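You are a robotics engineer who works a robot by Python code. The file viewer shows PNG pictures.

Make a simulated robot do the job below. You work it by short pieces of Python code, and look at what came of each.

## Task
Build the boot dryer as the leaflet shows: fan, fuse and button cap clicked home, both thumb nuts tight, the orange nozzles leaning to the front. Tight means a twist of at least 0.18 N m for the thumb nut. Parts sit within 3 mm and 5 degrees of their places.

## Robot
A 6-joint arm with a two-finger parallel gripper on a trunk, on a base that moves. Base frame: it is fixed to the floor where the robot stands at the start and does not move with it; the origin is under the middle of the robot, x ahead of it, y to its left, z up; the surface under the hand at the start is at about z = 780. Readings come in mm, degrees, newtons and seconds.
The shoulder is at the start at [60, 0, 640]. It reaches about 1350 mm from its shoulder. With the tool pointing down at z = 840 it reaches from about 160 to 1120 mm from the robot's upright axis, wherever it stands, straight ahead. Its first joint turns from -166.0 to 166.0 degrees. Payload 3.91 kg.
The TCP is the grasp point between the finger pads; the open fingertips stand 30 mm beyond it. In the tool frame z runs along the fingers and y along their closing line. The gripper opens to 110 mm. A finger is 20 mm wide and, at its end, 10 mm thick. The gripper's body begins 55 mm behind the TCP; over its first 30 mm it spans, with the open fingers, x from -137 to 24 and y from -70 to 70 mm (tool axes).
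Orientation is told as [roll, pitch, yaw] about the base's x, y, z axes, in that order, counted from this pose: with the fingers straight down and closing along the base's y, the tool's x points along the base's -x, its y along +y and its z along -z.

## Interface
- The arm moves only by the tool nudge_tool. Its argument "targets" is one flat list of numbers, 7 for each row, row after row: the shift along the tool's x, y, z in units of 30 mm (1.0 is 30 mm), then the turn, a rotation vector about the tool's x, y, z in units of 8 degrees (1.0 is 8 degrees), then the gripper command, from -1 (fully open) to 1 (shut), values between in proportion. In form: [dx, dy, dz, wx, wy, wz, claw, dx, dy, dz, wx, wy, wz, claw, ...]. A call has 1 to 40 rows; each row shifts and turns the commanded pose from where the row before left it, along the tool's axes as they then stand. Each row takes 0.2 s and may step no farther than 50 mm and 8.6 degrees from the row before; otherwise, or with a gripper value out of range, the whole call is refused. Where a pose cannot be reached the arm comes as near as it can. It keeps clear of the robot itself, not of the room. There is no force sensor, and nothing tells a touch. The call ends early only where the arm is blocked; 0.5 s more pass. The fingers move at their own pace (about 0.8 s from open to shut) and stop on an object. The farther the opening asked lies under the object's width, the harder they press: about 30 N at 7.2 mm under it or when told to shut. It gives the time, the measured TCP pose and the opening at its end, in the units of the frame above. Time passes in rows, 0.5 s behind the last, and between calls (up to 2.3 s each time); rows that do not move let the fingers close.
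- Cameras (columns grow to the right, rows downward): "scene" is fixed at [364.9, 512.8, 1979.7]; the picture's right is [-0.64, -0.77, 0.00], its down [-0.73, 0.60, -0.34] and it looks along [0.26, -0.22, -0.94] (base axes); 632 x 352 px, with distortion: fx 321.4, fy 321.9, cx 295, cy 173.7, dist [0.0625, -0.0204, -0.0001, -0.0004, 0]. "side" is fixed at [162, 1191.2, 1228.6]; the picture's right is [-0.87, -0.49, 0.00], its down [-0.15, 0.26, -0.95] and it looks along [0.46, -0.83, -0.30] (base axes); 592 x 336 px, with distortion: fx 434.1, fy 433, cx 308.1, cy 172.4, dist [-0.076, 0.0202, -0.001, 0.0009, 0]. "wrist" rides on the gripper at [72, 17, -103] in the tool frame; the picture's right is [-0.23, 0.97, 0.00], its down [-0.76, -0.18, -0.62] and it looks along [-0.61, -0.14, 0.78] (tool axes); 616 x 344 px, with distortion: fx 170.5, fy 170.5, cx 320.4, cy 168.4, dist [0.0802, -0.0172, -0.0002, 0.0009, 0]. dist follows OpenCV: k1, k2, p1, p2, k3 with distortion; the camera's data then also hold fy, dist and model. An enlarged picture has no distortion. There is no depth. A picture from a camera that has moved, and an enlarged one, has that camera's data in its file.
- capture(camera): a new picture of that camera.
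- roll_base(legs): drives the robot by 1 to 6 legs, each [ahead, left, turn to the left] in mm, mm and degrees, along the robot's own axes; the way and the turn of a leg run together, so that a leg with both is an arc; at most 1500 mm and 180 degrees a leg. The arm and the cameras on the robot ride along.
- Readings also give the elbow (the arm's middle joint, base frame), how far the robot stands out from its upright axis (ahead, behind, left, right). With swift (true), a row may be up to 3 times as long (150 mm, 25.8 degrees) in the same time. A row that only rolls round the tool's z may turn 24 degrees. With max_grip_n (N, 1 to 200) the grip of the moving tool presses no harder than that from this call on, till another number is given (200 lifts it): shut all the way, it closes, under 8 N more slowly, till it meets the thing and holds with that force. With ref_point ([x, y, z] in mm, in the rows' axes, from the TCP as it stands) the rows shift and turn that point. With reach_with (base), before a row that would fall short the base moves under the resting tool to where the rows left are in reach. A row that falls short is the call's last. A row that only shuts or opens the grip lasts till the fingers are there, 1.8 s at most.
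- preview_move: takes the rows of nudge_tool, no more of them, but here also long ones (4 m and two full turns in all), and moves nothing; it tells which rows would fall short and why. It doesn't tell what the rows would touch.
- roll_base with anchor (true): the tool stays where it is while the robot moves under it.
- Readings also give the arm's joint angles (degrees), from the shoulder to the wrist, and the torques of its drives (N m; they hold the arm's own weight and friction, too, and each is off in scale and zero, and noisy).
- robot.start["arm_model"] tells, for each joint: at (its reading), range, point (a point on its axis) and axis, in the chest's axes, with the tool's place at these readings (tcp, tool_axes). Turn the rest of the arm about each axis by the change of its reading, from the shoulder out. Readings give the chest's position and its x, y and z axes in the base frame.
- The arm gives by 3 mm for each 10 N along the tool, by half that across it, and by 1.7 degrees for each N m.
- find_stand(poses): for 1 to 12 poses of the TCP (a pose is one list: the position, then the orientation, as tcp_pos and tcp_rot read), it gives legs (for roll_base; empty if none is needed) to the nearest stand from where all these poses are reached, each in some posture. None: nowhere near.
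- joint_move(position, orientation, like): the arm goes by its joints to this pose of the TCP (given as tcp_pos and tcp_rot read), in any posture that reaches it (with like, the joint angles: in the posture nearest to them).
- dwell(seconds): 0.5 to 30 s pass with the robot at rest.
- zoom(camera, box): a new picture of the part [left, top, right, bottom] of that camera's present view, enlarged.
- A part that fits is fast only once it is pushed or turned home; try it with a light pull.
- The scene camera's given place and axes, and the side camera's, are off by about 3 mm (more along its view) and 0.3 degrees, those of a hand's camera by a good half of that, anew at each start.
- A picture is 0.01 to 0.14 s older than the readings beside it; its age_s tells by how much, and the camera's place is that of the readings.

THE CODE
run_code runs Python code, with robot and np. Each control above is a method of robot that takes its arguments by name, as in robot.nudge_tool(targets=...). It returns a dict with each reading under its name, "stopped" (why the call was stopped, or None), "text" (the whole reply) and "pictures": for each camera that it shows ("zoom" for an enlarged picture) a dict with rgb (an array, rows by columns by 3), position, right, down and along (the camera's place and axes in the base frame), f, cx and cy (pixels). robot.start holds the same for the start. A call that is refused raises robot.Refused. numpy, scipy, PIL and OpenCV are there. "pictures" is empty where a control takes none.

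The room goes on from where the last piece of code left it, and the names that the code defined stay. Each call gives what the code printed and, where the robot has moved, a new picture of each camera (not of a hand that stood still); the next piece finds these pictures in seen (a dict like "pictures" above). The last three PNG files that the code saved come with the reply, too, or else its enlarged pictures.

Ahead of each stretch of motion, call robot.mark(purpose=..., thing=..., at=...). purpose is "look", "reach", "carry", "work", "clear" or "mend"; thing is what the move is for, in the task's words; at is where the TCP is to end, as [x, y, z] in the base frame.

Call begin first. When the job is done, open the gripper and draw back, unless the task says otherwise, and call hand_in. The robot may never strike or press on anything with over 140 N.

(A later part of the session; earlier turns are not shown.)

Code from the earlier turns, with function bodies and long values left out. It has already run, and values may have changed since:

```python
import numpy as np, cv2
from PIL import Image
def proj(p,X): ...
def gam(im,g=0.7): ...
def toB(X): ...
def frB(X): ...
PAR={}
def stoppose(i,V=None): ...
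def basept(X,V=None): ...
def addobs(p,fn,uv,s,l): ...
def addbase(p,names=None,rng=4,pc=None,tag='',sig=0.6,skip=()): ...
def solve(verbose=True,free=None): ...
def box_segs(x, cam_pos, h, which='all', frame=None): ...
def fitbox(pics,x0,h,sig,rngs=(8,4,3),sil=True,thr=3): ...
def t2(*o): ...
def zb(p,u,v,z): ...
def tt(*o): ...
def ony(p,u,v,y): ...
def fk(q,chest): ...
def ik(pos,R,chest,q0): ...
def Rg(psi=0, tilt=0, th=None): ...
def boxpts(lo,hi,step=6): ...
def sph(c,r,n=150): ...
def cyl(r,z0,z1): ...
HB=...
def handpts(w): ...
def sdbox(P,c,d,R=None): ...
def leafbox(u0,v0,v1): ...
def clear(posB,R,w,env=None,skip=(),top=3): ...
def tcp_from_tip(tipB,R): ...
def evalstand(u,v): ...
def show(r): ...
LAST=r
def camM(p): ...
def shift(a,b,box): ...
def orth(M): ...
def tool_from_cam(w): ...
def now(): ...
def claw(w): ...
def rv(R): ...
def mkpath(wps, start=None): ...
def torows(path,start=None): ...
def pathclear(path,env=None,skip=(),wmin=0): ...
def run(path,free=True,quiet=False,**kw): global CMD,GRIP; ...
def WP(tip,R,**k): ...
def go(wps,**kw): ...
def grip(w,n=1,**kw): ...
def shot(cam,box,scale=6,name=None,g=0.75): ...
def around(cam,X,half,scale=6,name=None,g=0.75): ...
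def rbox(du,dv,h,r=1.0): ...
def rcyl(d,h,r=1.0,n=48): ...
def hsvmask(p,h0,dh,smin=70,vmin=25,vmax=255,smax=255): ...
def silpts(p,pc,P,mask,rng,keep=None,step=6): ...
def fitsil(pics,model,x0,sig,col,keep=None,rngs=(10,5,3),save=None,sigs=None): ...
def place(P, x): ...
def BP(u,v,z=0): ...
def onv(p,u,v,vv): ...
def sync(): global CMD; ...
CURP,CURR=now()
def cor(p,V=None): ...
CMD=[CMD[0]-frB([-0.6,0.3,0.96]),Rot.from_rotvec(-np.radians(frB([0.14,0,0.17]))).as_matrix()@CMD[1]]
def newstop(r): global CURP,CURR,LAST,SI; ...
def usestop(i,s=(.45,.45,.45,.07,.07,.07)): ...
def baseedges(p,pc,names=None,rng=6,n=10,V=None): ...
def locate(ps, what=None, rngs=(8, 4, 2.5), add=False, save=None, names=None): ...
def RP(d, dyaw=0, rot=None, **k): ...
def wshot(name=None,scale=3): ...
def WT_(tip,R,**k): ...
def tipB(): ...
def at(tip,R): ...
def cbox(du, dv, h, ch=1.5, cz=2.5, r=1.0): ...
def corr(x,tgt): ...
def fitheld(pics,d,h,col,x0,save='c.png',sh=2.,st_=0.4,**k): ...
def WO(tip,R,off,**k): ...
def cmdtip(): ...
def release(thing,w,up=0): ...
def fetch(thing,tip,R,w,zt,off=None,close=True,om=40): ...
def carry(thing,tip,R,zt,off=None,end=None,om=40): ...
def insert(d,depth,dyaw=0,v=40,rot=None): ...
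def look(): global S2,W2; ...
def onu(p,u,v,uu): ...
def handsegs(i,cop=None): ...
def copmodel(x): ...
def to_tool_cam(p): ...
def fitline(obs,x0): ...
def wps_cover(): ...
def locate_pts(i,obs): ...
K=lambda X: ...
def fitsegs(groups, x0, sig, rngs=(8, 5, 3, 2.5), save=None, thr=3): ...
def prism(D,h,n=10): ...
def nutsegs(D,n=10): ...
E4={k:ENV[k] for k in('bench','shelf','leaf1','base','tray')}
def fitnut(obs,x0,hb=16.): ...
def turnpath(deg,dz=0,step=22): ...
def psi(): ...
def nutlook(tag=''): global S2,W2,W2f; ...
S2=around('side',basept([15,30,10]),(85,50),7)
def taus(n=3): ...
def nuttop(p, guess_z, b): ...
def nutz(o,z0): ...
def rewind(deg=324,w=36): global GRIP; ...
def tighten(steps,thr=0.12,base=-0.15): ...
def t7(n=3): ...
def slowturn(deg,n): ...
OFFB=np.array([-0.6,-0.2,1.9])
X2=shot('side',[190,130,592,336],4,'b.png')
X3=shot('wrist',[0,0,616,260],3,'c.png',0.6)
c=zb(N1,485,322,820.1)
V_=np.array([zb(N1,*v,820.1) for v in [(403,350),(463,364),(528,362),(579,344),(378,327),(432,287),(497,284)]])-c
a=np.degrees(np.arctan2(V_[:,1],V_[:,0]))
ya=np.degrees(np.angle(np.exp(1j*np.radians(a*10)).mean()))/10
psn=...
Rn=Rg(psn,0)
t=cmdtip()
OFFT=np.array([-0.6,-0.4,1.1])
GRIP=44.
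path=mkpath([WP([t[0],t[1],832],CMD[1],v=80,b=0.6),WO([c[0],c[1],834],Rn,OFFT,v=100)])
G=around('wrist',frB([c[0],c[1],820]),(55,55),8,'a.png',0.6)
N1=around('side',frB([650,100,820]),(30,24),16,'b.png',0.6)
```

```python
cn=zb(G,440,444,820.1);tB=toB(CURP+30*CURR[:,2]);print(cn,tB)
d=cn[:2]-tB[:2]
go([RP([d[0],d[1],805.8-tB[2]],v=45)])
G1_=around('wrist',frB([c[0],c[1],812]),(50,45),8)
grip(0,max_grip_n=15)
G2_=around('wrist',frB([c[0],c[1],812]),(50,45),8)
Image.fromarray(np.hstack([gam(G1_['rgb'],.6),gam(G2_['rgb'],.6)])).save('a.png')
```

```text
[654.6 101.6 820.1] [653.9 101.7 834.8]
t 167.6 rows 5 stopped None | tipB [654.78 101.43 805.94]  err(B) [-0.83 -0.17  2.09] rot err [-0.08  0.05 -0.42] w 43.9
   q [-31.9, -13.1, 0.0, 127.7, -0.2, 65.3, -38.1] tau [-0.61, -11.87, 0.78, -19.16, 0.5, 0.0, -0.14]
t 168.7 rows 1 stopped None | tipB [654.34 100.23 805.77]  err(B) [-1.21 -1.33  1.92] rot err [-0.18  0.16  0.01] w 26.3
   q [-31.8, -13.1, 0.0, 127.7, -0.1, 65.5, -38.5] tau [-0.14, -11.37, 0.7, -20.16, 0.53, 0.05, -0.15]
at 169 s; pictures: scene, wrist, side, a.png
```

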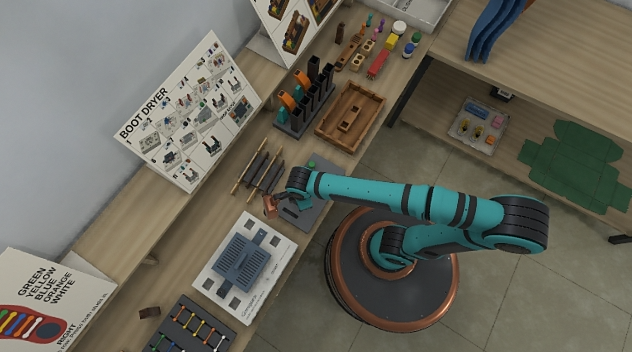

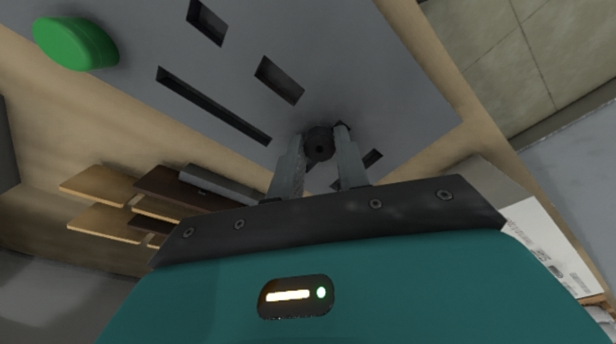

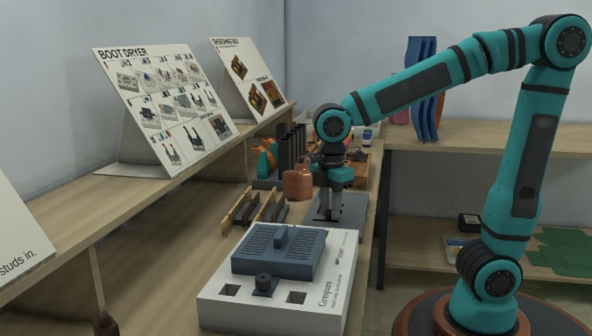

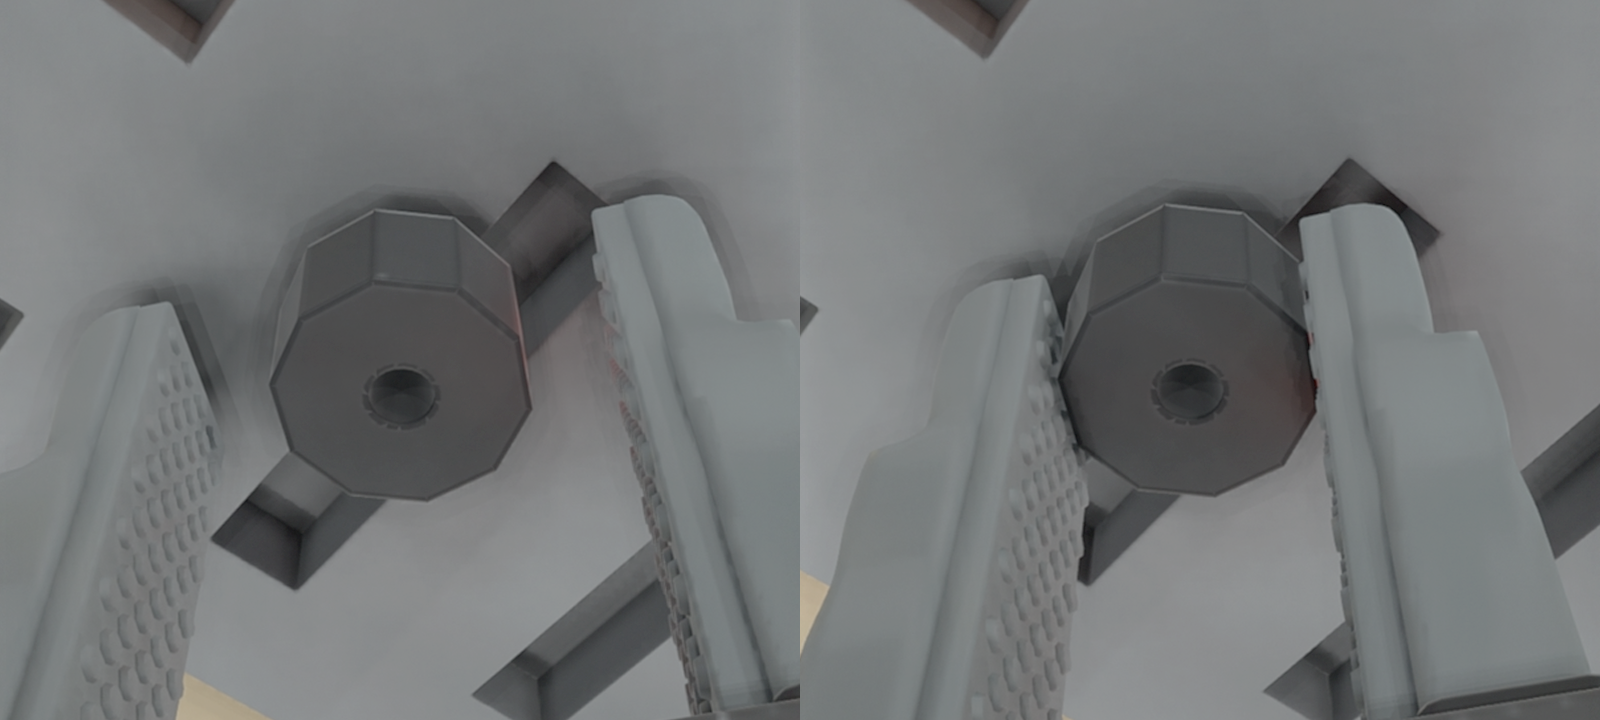

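```python
import inspect
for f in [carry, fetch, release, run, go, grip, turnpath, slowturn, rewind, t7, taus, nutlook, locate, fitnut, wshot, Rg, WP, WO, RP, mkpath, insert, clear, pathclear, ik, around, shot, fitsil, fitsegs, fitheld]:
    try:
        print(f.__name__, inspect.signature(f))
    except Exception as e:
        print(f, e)
print(cmdtip(), psi(), GRIP)
print(LAST['text'][:1500] if isinstance(LAST,dict) and 'text' in LAST else LAST)
print(PAR)
```

```text
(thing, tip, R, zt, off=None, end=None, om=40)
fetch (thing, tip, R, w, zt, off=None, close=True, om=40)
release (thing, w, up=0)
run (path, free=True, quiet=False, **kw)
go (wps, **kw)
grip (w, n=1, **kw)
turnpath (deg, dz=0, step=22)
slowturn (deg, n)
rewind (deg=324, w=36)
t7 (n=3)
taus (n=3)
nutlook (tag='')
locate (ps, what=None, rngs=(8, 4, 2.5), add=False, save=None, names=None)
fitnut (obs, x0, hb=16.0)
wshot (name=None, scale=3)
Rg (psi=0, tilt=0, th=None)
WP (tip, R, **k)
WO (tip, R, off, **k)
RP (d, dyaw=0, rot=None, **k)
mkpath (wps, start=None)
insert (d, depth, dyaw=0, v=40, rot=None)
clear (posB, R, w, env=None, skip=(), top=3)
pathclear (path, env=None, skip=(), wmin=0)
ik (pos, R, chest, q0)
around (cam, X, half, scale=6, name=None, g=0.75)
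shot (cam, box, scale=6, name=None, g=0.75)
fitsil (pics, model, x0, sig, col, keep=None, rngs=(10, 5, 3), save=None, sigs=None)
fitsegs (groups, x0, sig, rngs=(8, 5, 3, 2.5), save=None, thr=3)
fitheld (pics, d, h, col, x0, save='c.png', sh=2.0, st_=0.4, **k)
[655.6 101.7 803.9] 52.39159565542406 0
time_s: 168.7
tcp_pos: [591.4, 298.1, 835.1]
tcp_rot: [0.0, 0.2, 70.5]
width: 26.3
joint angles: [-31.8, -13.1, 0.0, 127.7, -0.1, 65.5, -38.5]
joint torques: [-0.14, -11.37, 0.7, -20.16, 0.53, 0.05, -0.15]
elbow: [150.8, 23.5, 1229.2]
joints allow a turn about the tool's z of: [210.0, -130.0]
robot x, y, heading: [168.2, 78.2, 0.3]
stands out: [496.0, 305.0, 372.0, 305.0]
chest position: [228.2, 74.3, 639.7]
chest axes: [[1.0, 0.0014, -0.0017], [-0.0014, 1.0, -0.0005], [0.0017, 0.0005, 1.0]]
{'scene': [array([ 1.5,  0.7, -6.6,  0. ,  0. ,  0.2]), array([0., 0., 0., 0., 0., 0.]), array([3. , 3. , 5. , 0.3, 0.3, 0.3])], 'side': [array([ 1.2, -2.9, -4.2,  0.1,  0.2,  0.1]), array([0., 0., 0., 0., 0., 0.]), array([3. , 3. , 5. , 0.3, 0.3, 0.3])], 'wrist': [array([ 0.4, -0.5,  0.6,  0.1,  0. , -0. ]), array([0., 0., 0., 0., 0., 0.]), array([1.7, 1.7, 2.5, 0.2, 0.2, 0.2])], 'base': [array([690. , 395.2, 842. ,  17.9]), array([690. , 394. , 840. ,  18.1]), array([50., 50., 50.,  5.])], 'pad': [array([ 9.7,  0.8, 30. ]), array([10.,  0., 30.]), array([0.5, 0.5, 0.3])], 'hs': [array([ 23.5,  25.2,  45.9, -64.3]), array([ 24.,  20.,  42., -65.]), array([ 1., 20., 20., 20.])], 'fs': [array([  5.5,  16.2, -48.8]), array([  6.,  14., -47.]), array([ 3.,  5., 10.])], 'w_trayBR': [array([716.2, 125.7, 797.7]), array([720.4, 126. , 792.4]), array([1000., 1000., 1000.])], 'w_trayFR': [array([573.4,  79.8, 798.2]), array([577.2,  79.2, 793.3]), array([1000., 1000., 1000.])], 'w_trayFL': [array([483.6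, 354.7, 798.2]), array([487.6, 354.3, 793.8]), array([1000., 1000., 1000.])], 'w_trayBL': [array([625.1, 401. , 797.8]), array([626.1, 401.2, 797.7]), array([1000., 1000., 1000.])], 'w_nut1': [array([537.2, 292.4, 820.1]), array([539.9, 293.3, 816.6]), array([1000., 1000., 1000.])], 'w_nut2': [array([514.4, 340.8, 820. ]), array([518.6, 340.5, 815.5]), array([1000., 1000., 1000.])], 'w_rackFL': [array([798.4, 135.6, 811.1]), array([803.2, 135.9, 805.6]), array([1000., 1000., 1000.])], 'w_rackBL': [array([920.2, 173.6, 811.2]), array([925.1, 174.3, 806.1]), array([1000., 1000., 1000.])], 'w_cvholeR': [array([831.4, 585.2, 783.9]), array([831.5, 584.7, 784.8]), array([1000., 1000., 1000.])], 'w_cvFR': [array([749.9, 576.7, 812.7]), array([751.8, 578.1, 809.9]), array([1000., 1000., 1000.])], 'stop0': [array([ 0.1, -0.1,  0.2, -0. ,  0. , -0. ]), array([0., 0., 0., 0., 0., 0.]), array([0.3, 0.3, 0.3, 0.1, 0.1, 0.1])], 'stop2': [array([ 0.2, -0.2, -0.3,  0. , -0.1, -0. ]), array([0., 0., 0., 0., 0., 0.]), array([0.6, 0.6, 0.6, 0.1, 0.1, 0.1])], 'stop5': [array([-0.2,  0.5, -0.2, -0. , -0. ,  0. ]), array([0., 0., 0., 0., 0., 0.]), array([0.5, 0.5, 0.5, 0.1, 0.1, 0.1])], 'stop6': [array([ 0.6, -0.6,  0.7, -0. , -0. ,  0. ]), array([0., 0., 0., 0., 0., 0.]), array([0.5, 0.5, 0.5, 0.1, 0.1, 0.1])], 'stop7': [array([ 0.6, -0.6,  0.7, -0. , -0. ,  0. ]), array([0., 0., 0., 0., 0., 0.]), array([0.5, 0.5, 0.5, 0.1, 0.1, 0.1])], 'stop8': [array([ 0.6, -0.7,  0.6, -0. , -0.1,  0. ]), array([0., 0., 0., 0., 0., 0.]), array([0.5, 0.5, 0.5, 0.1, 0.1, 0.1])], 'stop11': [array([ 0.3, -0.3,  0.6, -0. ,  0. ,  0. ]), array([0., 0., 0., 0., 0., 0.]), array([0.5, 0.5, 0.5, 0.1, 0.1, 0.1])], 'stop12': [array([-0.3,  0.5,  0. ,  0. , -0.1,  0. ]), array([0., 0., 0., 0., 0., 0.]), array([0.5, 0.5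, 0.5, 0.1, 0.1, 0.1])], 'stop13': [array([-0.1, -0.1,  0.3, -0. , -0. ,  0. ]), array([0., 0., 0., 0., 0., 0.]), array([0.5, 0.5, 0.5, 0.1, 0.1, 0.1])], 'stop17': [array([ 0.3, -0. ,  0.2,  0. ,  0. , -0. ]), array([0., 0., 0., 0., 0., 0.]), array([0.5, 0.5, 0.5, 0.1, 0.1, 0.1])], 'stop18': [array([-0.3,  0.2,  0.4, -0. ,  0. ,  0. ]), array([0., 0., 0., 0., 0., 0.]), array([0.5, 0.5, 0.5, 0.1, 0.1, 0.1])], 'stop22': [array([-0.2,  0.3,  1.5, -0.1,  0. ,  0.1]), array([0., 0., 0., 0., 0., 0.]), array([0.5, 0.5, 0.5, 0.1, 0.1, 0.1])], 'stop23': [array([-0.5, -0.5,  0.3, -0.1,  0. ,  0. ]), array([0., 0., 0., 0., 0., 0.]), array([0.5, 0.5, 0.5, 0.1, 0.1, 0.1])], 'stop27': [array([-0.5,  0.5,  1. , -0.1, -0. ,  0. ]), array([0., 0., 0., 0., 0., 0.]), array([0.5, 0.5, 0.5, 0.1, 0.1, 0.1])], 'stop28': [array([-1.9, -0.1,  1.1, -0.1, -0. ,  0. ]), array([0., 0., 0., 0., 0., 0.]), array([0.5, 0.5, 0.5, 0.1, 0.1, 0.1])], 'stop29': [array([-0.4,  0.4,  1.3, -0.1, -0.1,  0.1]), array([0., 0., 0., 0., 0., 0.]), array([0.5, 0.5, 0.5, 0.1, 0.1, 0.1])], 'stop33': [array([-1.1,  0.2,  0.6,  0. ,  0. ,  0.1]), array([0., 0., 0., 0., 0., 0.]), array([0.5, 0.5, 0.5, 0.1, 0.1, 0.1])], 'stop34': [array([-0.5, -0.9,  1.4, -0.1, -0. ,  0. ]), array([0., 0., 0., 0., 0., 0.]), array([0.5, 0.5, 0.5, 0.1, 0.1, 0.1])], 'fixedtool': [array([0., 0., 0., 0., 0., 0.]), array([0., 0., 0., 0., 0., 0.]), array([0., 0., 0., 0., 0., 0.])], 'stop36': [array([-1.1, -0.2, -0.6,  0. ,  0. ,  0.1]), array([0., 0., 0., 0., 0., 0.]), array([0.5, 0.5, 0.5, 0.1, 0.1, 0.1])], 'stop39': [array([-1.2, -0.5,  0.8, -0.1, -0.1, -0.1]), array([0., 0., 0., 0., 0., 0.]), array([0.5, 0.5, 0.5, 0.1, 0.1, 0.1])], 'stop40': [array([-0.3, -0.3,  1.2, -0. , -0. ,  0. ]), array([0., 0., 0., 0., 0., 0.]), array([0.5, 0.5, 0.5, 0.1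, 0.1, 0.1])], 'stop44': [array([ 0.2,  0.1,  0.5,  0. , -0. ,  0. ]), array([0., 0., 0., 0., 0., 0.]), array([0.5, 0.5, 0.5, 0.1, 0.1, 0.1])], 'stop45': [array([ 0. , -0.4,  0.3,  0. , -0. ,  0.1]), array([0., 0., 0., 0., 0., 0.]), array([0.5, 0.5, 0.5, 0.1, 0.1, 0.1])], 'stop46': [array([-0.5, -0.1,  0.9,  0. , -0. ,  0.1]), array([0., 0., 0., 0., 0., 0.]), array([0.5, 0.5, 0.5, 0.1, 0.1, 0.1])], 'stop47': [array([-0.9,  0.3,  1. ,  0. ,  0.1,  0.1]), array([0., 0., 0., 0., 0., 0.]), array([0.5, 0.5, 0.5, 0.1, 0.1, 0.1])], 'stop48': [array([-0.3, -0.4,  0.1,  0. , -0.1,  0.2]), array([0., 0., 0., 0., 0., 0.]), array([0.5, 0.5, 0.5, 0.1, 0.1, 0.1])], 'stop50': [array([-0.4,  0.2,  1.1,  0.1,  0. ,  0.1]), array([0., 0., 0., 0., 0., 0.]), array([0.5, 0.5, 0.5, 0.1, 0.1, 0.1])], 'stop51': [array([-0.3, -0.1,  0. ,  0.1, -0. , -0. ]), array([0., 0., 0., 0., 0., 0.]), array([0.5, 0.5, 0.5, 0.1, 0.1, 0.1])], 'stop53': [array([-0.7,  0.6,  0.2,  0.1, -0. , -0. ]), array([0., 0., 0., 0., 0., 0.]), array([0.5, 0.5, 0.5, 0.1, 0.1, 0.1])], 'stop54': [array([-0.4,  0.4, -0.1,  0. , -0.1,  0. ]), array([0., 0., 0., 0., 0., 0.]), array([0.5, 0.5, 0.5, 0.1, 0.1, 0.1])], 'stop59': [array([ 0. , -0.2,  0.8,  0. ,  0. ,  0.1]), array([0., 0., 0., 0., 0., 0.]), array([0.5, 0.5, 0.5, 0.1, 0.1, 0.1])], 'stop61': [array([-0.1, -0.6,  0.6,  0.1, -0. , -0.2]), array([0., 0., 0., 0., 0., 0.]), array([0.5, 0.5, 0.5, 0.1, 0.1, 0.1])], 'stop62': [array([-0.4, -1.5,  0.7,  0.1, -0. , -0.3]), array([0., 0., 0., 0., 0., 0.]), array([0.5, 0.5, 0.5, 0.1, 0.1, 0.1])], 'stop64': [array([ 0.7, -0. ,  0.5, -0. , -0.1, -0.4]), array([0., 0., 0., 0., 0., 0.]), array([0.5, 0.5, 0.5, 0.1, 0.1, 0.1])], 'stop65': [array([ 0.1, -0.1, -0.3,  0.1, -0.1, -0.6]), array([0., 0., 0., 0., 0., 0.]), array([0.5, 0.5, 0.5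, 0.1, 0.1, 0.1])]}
at 169 s; pictures: none, as the robot has not moved
```

```python
W=wshot('w.png')
S=shot('side',[0,0,592,336],3,'s.png')
C=shot('scene',[0,0,632,352],3,'c.png')
```

```text
at 169 s; pictures: w.png, s.png, c.png
```

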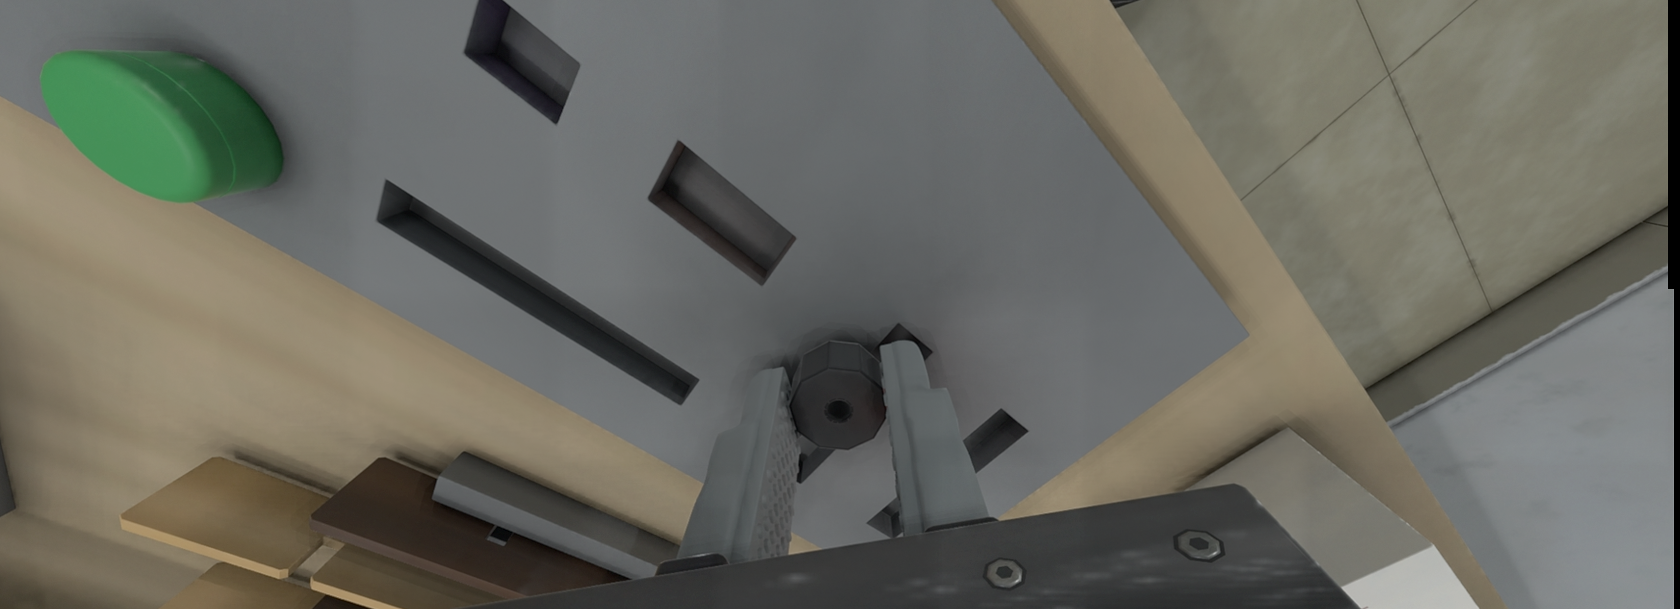

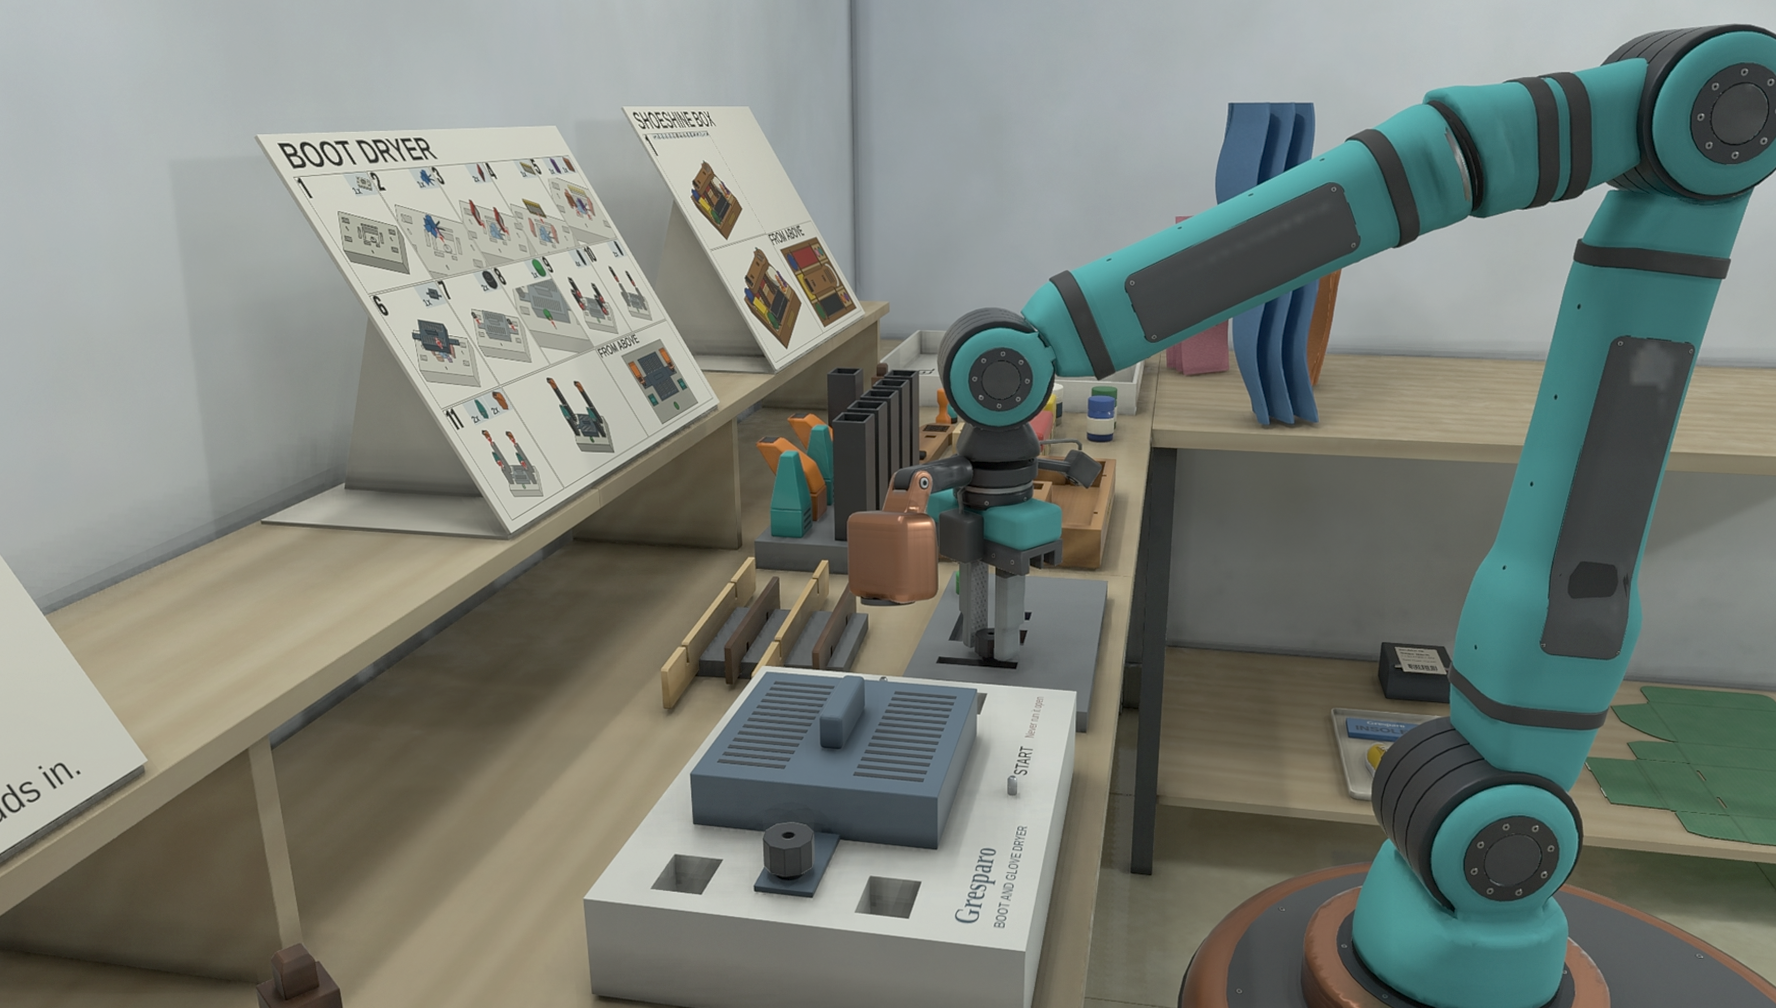

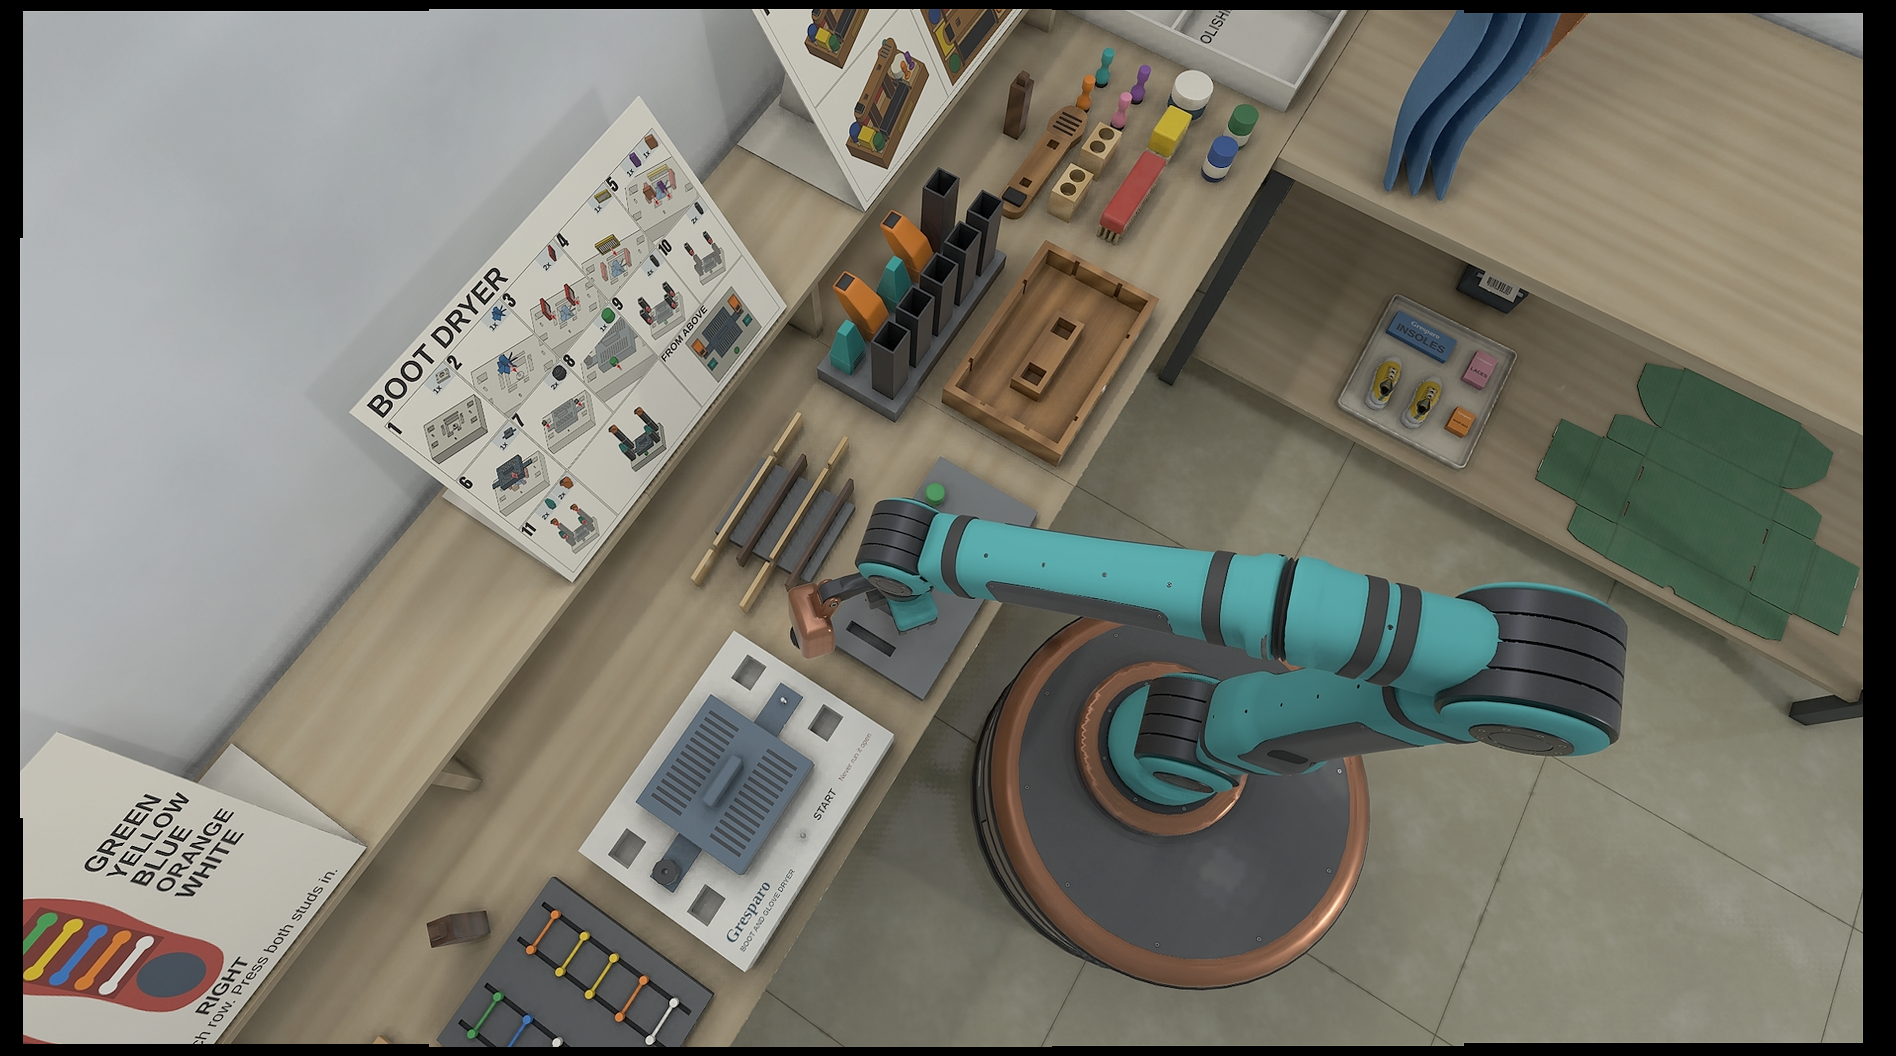

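```python
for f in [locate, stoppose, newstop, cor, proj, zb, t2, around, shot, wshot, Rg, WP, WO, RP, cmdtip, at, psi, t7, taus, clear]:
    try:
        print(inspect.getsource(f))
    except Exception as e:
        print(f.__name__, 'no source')
print({k:(np.shape(v) if not callable(v) else 'fn') for k,v in E4.items()} if isinstance(E4,dict) else E4)
print({k:np.shape(v) for k,v in HB.items()})
```

```text
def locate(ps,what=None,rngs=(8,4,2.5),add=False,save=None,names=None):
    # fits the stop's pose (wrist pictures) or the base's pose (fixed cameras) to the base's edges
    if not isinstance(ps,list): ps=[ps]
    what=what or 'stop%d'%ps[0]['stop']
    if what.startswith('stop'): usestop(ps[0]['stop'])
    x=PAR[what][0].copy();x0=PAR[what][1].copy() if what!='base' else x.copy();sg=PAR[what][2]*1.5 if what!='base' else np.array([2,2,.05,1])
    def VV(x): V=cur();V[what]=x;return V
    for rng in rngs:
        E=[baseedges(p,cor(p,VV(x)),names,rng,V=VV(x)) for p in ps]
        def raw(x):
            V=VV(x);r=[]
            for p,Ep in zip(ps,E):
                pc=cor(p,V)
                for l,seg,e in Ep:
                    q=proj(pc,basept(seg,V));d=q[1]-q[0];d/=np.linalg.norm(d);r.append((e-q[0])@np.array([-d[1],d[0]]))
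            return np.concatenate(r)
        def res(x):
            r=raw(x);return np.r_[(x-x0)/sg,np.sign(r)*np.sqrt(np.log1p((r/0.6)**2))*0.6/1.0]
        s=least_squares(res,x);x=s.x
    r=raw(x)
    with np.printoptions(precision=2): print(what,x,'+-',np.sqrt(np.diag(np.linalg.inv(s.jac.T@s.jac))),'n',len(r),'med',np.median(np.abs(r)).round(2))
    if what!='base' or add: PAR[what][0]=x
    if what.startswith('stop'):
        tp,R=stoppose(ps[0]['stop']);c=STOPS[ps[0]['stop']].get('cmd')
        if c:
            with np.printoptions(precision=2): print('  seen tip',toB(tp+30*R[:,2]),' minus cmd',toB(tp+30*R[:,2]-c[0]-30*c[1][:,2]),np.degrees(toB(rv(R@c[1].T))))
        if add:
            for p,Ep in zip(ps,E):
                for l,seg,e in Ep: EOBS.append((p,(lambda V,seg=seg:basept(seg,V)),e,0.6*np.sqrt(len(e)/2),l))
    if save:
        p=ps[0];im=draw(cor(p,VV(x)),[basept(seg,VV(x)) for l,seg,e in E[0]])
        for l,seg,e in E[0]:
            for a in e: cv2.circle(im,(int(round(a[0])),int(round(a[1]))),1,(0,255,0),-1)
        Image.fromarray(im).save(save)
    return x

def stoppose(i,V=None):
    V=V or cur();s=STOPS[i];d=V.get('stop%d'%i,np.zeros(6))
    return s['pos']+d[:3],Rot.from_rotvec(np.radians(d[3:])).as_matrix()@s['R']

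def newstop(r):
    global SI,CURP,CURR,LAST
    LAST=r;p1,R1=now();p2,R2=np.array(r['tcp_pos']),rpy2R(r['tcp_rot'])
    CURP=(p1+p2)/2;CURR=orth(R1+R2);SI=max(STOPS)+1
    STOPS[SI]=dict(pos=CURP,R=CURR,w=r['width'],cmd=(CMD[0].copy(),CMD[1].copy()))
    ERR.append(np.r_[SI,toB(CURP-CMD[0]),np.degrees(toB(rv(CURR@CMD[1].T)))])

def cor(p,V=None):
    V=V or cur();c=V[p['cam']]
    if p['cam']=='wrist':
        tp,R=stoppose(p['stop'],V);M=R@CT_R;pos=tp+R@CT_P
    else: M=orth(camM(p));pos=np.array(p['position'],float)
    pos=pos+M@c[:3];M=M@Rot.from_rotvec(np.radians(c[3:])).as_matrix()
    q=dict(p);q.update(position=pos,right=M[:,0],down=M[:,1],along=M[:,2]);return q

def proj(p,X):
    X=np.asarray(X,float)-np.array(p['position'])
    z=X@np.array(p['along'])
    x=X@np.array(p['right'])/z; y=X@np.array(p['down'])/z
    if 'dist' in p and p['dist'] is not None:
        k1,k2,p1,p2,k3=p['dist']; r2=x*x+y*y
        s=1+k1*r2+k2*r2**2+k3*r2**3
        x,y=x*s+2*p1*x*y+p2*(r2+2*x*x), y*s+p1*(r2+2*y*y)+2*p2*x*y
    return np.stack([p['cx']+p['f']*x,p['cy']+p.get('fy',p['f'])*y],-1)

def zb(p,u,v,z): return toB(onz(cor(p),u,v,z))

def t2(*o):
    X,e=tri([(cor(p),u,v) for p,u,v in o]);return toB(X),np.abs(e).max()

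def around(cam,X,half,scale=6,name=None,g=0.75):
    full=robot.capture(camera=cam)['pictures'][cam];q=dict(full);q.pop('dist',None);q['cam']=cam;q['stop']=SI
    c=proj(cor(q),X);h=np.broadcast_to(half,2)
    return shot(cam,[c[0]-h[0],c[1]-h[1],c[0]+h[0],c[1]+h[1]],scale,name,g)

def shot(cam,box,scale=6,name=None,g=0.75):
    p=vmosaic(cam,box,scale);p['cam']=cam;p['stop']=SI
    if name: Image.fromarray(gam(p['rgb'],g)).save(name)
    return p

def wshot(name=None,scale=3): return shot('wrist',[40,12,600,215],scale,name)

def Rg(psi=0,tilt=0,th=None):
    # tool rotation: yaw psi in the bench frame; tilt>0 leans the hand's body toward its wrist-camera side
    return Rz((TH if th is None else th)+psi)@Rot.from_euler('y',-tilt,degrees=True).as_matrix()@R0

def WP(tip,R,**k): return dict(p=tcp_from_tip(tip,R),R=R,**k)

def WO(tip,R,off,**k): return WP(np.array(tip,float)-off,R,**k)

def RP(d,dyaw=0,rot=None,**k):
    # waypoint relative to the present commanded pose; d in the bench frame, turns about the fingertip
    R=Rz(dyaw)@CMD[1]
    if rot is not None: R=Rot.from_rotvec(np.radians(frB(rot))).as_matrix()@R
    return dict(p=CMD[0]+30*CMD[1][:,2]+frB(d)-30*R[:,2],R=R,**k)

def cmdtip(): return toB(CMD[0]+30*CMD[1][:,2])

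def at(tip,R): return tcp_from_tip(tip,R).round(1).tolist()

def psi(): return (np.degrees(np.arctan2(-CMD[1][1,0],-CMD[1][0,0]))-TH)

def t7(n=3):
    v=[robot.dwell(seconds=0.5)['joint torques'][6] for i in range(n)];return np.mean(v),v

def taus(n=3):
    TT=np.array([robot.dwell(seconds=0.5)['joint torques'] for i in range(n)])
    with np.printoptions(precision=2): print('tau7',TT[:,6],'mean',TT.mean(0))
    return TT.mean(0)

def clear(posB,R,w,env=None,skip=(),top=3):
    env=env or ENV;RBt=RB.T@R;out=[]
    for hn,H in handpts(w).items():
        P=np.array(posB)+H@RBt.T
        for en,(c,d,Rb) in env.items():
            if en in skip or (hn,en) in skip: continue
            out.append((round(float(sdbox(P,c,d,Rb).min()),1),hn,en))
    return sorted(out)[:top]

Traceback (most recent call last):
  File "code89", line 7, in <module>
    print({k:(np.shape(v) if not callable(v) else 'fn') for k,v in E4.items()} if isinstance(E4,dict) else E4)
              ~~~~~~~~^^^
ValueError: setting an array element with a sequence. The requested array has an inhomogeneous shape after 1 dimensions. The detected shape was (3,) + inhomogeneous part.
at 169 s; pictures: none, as the robot has not moved
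```

```python
for k,v in E4.items(): print(k,np.round(v[0],1),np.round(v[1],1))
print({k:np.shape(v) for k,v in HB.items()})
Wn=around('wrist',CURP+20*CURR[:,2],(30,30),10,'a.png',g=0.5)
tp,R=stoppose(SI);print(toB(tp+30*R[:,2]))
X=zb(W,838,410,820);print('hole',X,'tool',R.T@(frB(X)-tp))
print(BP(15,-112),BP(15,112))
```

```text
bench [900   0 760] [ 690 3000   42]
shelf [1101.5  399.4  942.3] [ 298 3000   16]
leaf1 [1030.7  101.  1080.7] [  8 422 304]
base [689.8 395.4 811.5] [230 300  61]
tray [645  43 789] [150 290  17]
cover [704.5 395.  858. ] [141 141  33]
handle [704.5 395.  885. ] [14 60 23]
studR [704.4 283.4 850. ] [ 6  6 18]
studL [705.3 507.4 850. ] [ 6  6 18]
nutL [705.3 507.2 857. ] [27 27 24]
{'housing': (738, 3), 'box': (190, 3), 'copper': (748, 3), 'arm': (282, 3), 'cam': (170, 3), 'flange': (240, 3), 'wrist': (300, 3)}
[654.3 100.2 805.8]
hole [654.1  99.6 820. ] tool [ 0.7 -0.1 15.8]
[704.5 283.1 842. ] [705.4 507.1 842. ]
at 169 s; pictures: a.png
```

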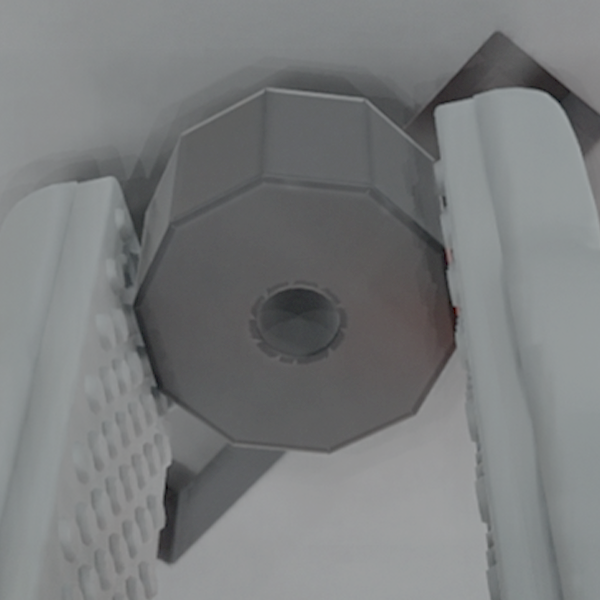

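```python
Rn=Rg(198,0);nutT=np.array([0.7,-0.1,0])
tip=np.array([*BP(15,-112)[:2],871.])-toB(Rn@nutT)
t=cmdtip()
path=mkpath([WP([t[0],t[1],880],CMD[1],v=120,b=1),WO([tip[0],tip[1],890],Rn,OFFB,v=230,b=1,om=42),WO(tip,Rn,OFFB,v=70)])
HB['held']=rcyl(27,22)*[1,1,-1]+[0,0,16]
print(pathclear(path[3:],E4,wmin=26));del HB['held']
pv=robot.preview_move(targets=[float(x) for x in torows(path).ravel()]);print(pv['text'][:400])
print(len(path))
```

```text
[(8.2, 'held', 'studR'), (13.4, 'fingers', 'studR'), (16.5, 'fingers', 'cover'), (19.1, 'held', 'base')]
every row is in reach
25
at 169 s; pictures: scene, wrist, side
```

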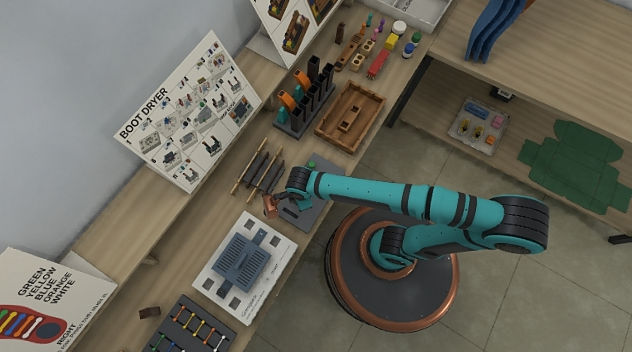

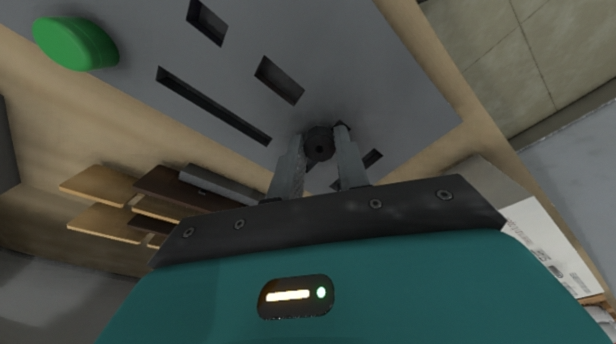

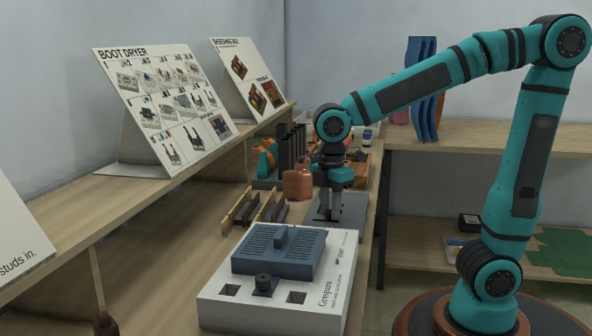

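```python
robot.mark(purpose='carry',thing='thumb nut',at=at([tip[0],tip[1],856],Rn))
r=run(path)
print(r['text'])
```

```text
t 174.5 rows 25 stopped None | tipB [704.23 282.91 871.39]  err(B) [-0.28  0.    2.29] rot err [-0.19 -0.14 -0.14] w 26.3
   q [-49.5, -3.7, 0.0, 111.9, -0.2, 71.7, -166.4] tau [-0.22, -21.81, 1.13, -19.54, 0.43, 0.29, 0.0]
time_s: 174.5
tcp_pos: [581.5, 487.6, 901.6]
tcp_rot: [0.2, 0.1, -144.1]
width: 26.3
joint angles: [-49.5, -3.7, 0.0, 111.9, -0.2, 71.7, -166.4]
joint torques: [-0.22, -21.81, 1.13, -19.54, 0.43, 0.29, 0.0]
elbow: [231.4, 83.7, 1232.3]
joints allow a turn about the tool's z of: [330.0, 0.0]
robot x, y, heading: [168.2, 78.2, 0.3]
stands out: [510.0, 305.0, 481.0, 305.0]
chest position: [229.1, 75.1, 639.7]
chest axes: [[1.0, 0.0014, -0.0021], [-0.0014, 1.0, -0.0013], [0.0021, 0.0013, 1.0]]
at 175 s; pictures: scene, wrist, side
```

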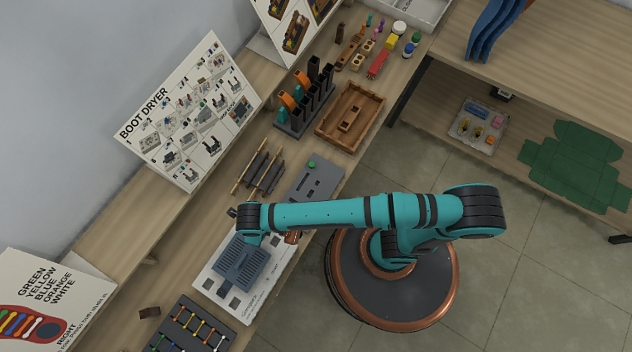

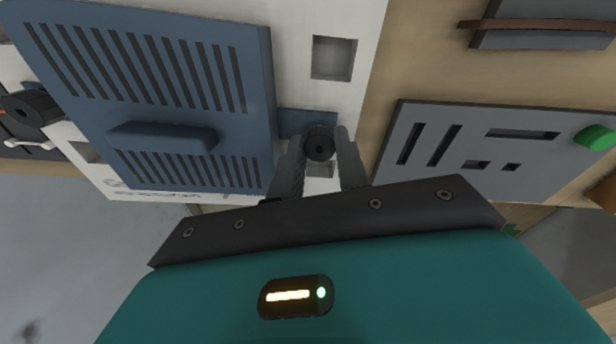

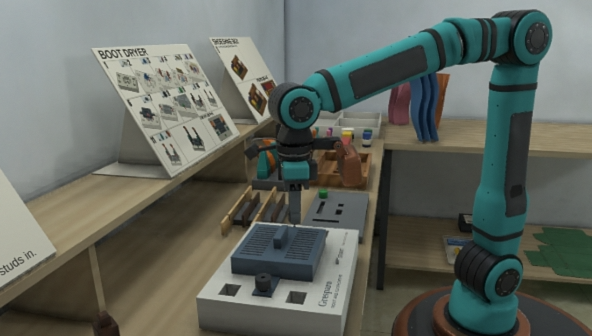

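```python
W=wshot();locate(W,save='a.png')
Wn2=around('wrist',CURP+20*CURR[:,2],(30,30),10,'b.png',g=0.5)
S=around('side',basept([15,-112,25]),(25,20),16,'c.png',g=0.6)
tp,R=stoppose(SI)
print('nut axis',toB(tp+R@(nutT+[0,0,38])),'stud',BP(15,-112,16.4))
print('side proj nut top',proj(cor(S),tp+R@(nutT+[0,0,16])),proj(cor(S),tp+R@(nutT+[0,0,38])),'stud top',proj(cor(S),basept([15,-112,16.4])))
print('wrist proj',proj(cor(Wn2),tp+R@(nutT+[0,0,15.8])),proj(cor(Wn2),basept([15,-112,16.4])),proj(cor(Wn2),basept([15,-112,3])))
```

```text
stop72 [-0.15 -0.3   0.24 -0.1   0.    0.12] +- [0.09 0.09 0.17 0.04 0.07 0.03] n 127 med 0.11
  seen tip [703.98 282.62 871.62]  minus cmd [-0.45 -0.39  2.52] [-0.29 -0.1  -0.01]
nut axis [704.6 282.9 863.6] stud [704.5 283.1 858.4]
side proj nut top [397.8 187.6] [399.4 345.3] stud top [400.7 383.3]
wrist proj [299.7 324.3] [298.1 170.1] [298.1 108.5]
at 175 s; pictures: a.png, b.png, c.png
```

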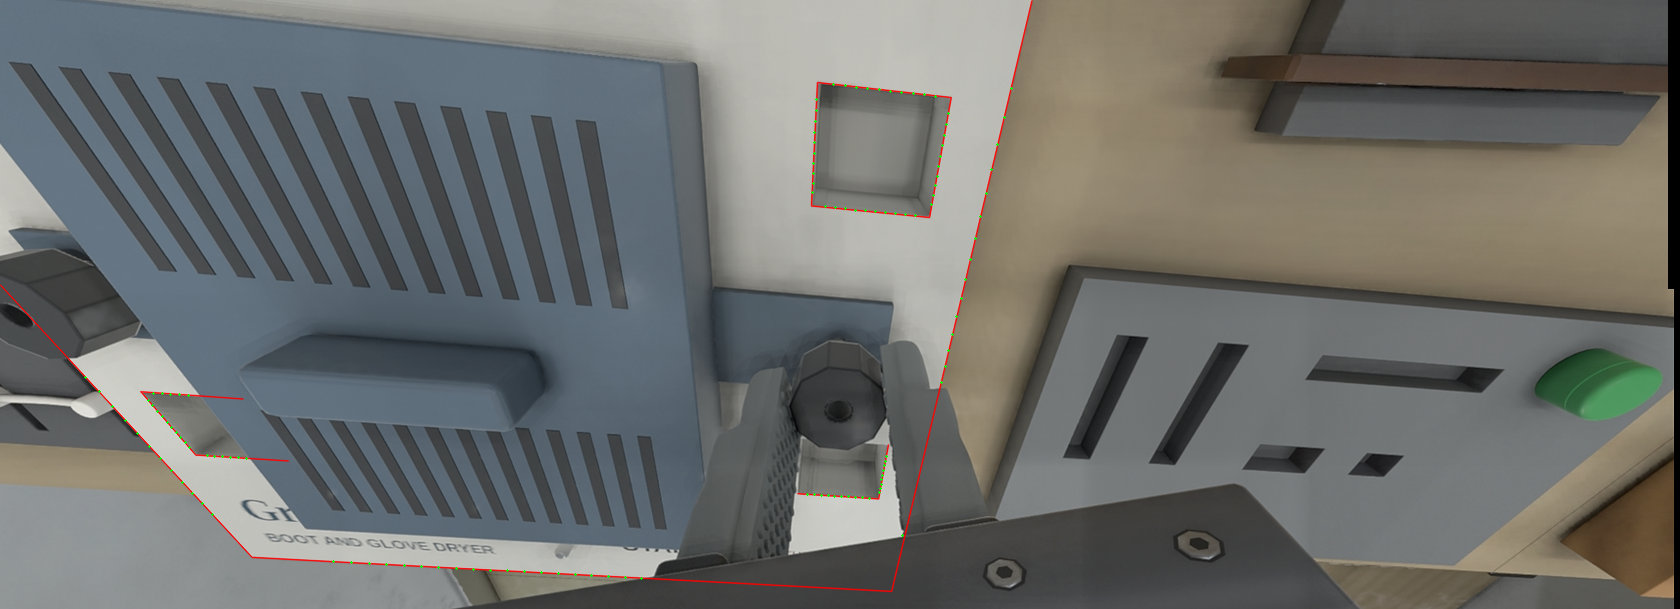

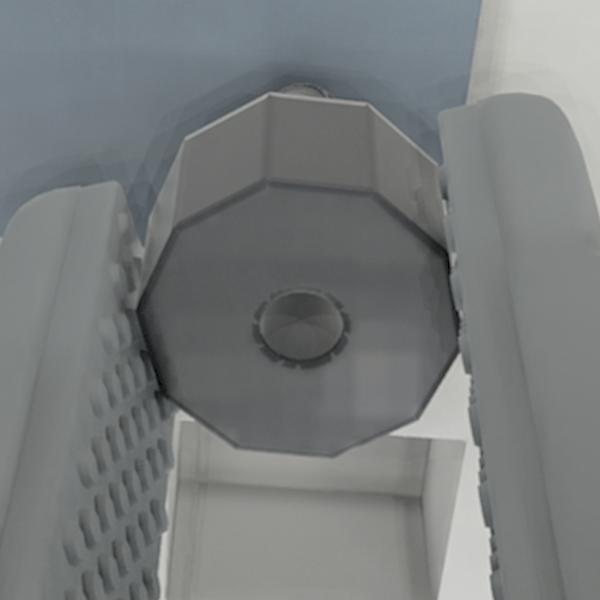

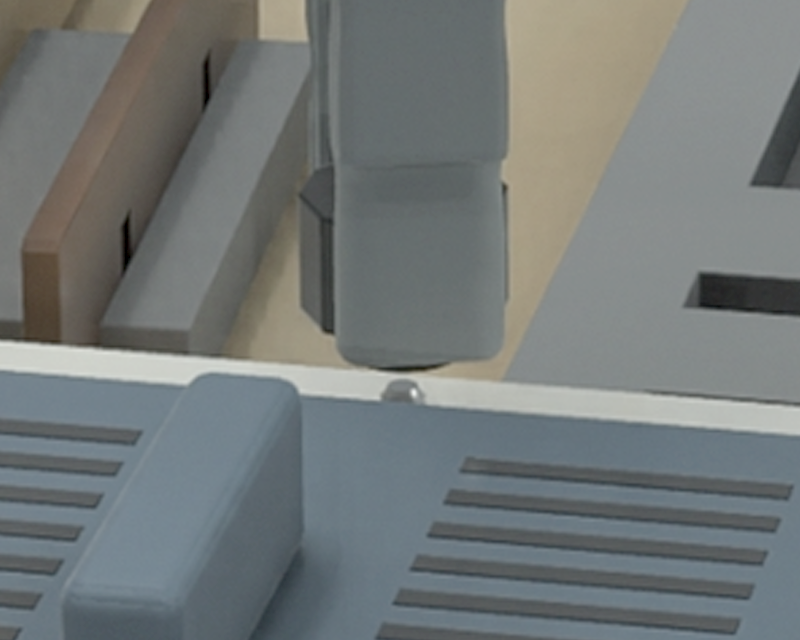

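```python
insert([0.25,0.0],17.3,v=35)
W=wshot();locate(W)
Wn3=around('wrist',CURP+20*CURR[:,2],(30,30),10,'b.png',g=0.5)
S=around('side',basept([15,-112,25]),(25,20),16,'c.png',g=0.6)
```

```text
t 175.6 rows 4 stopped None | tipB [702.94 282.72 856.08]  err(B) [-1.8  -0.25  4.28] rot err [-0.07 -0.12 -0.22] w 26.3
   q [-49.4, -3.4, 0.0, 113.1, -0.2, 70.1, -166.4] tau [1.22, -18.86, -0.26, -17.12, 0.26, 0.17, -0.22]
stop73 [ 1.08  0.44  1.32 -0.08 -0.    0.21] +- [0.08 0.08 0.15 0.04 0.07 0.03] n 127 med 0.2
  seen tip [704.1  282.77 857.4 ]  minus cmd [-0.59 -0.25  5.6 ] [-0.15 -0.1  -0.01]
at 176 s; pictures: scene, wrist, side, b.png, c.png
```

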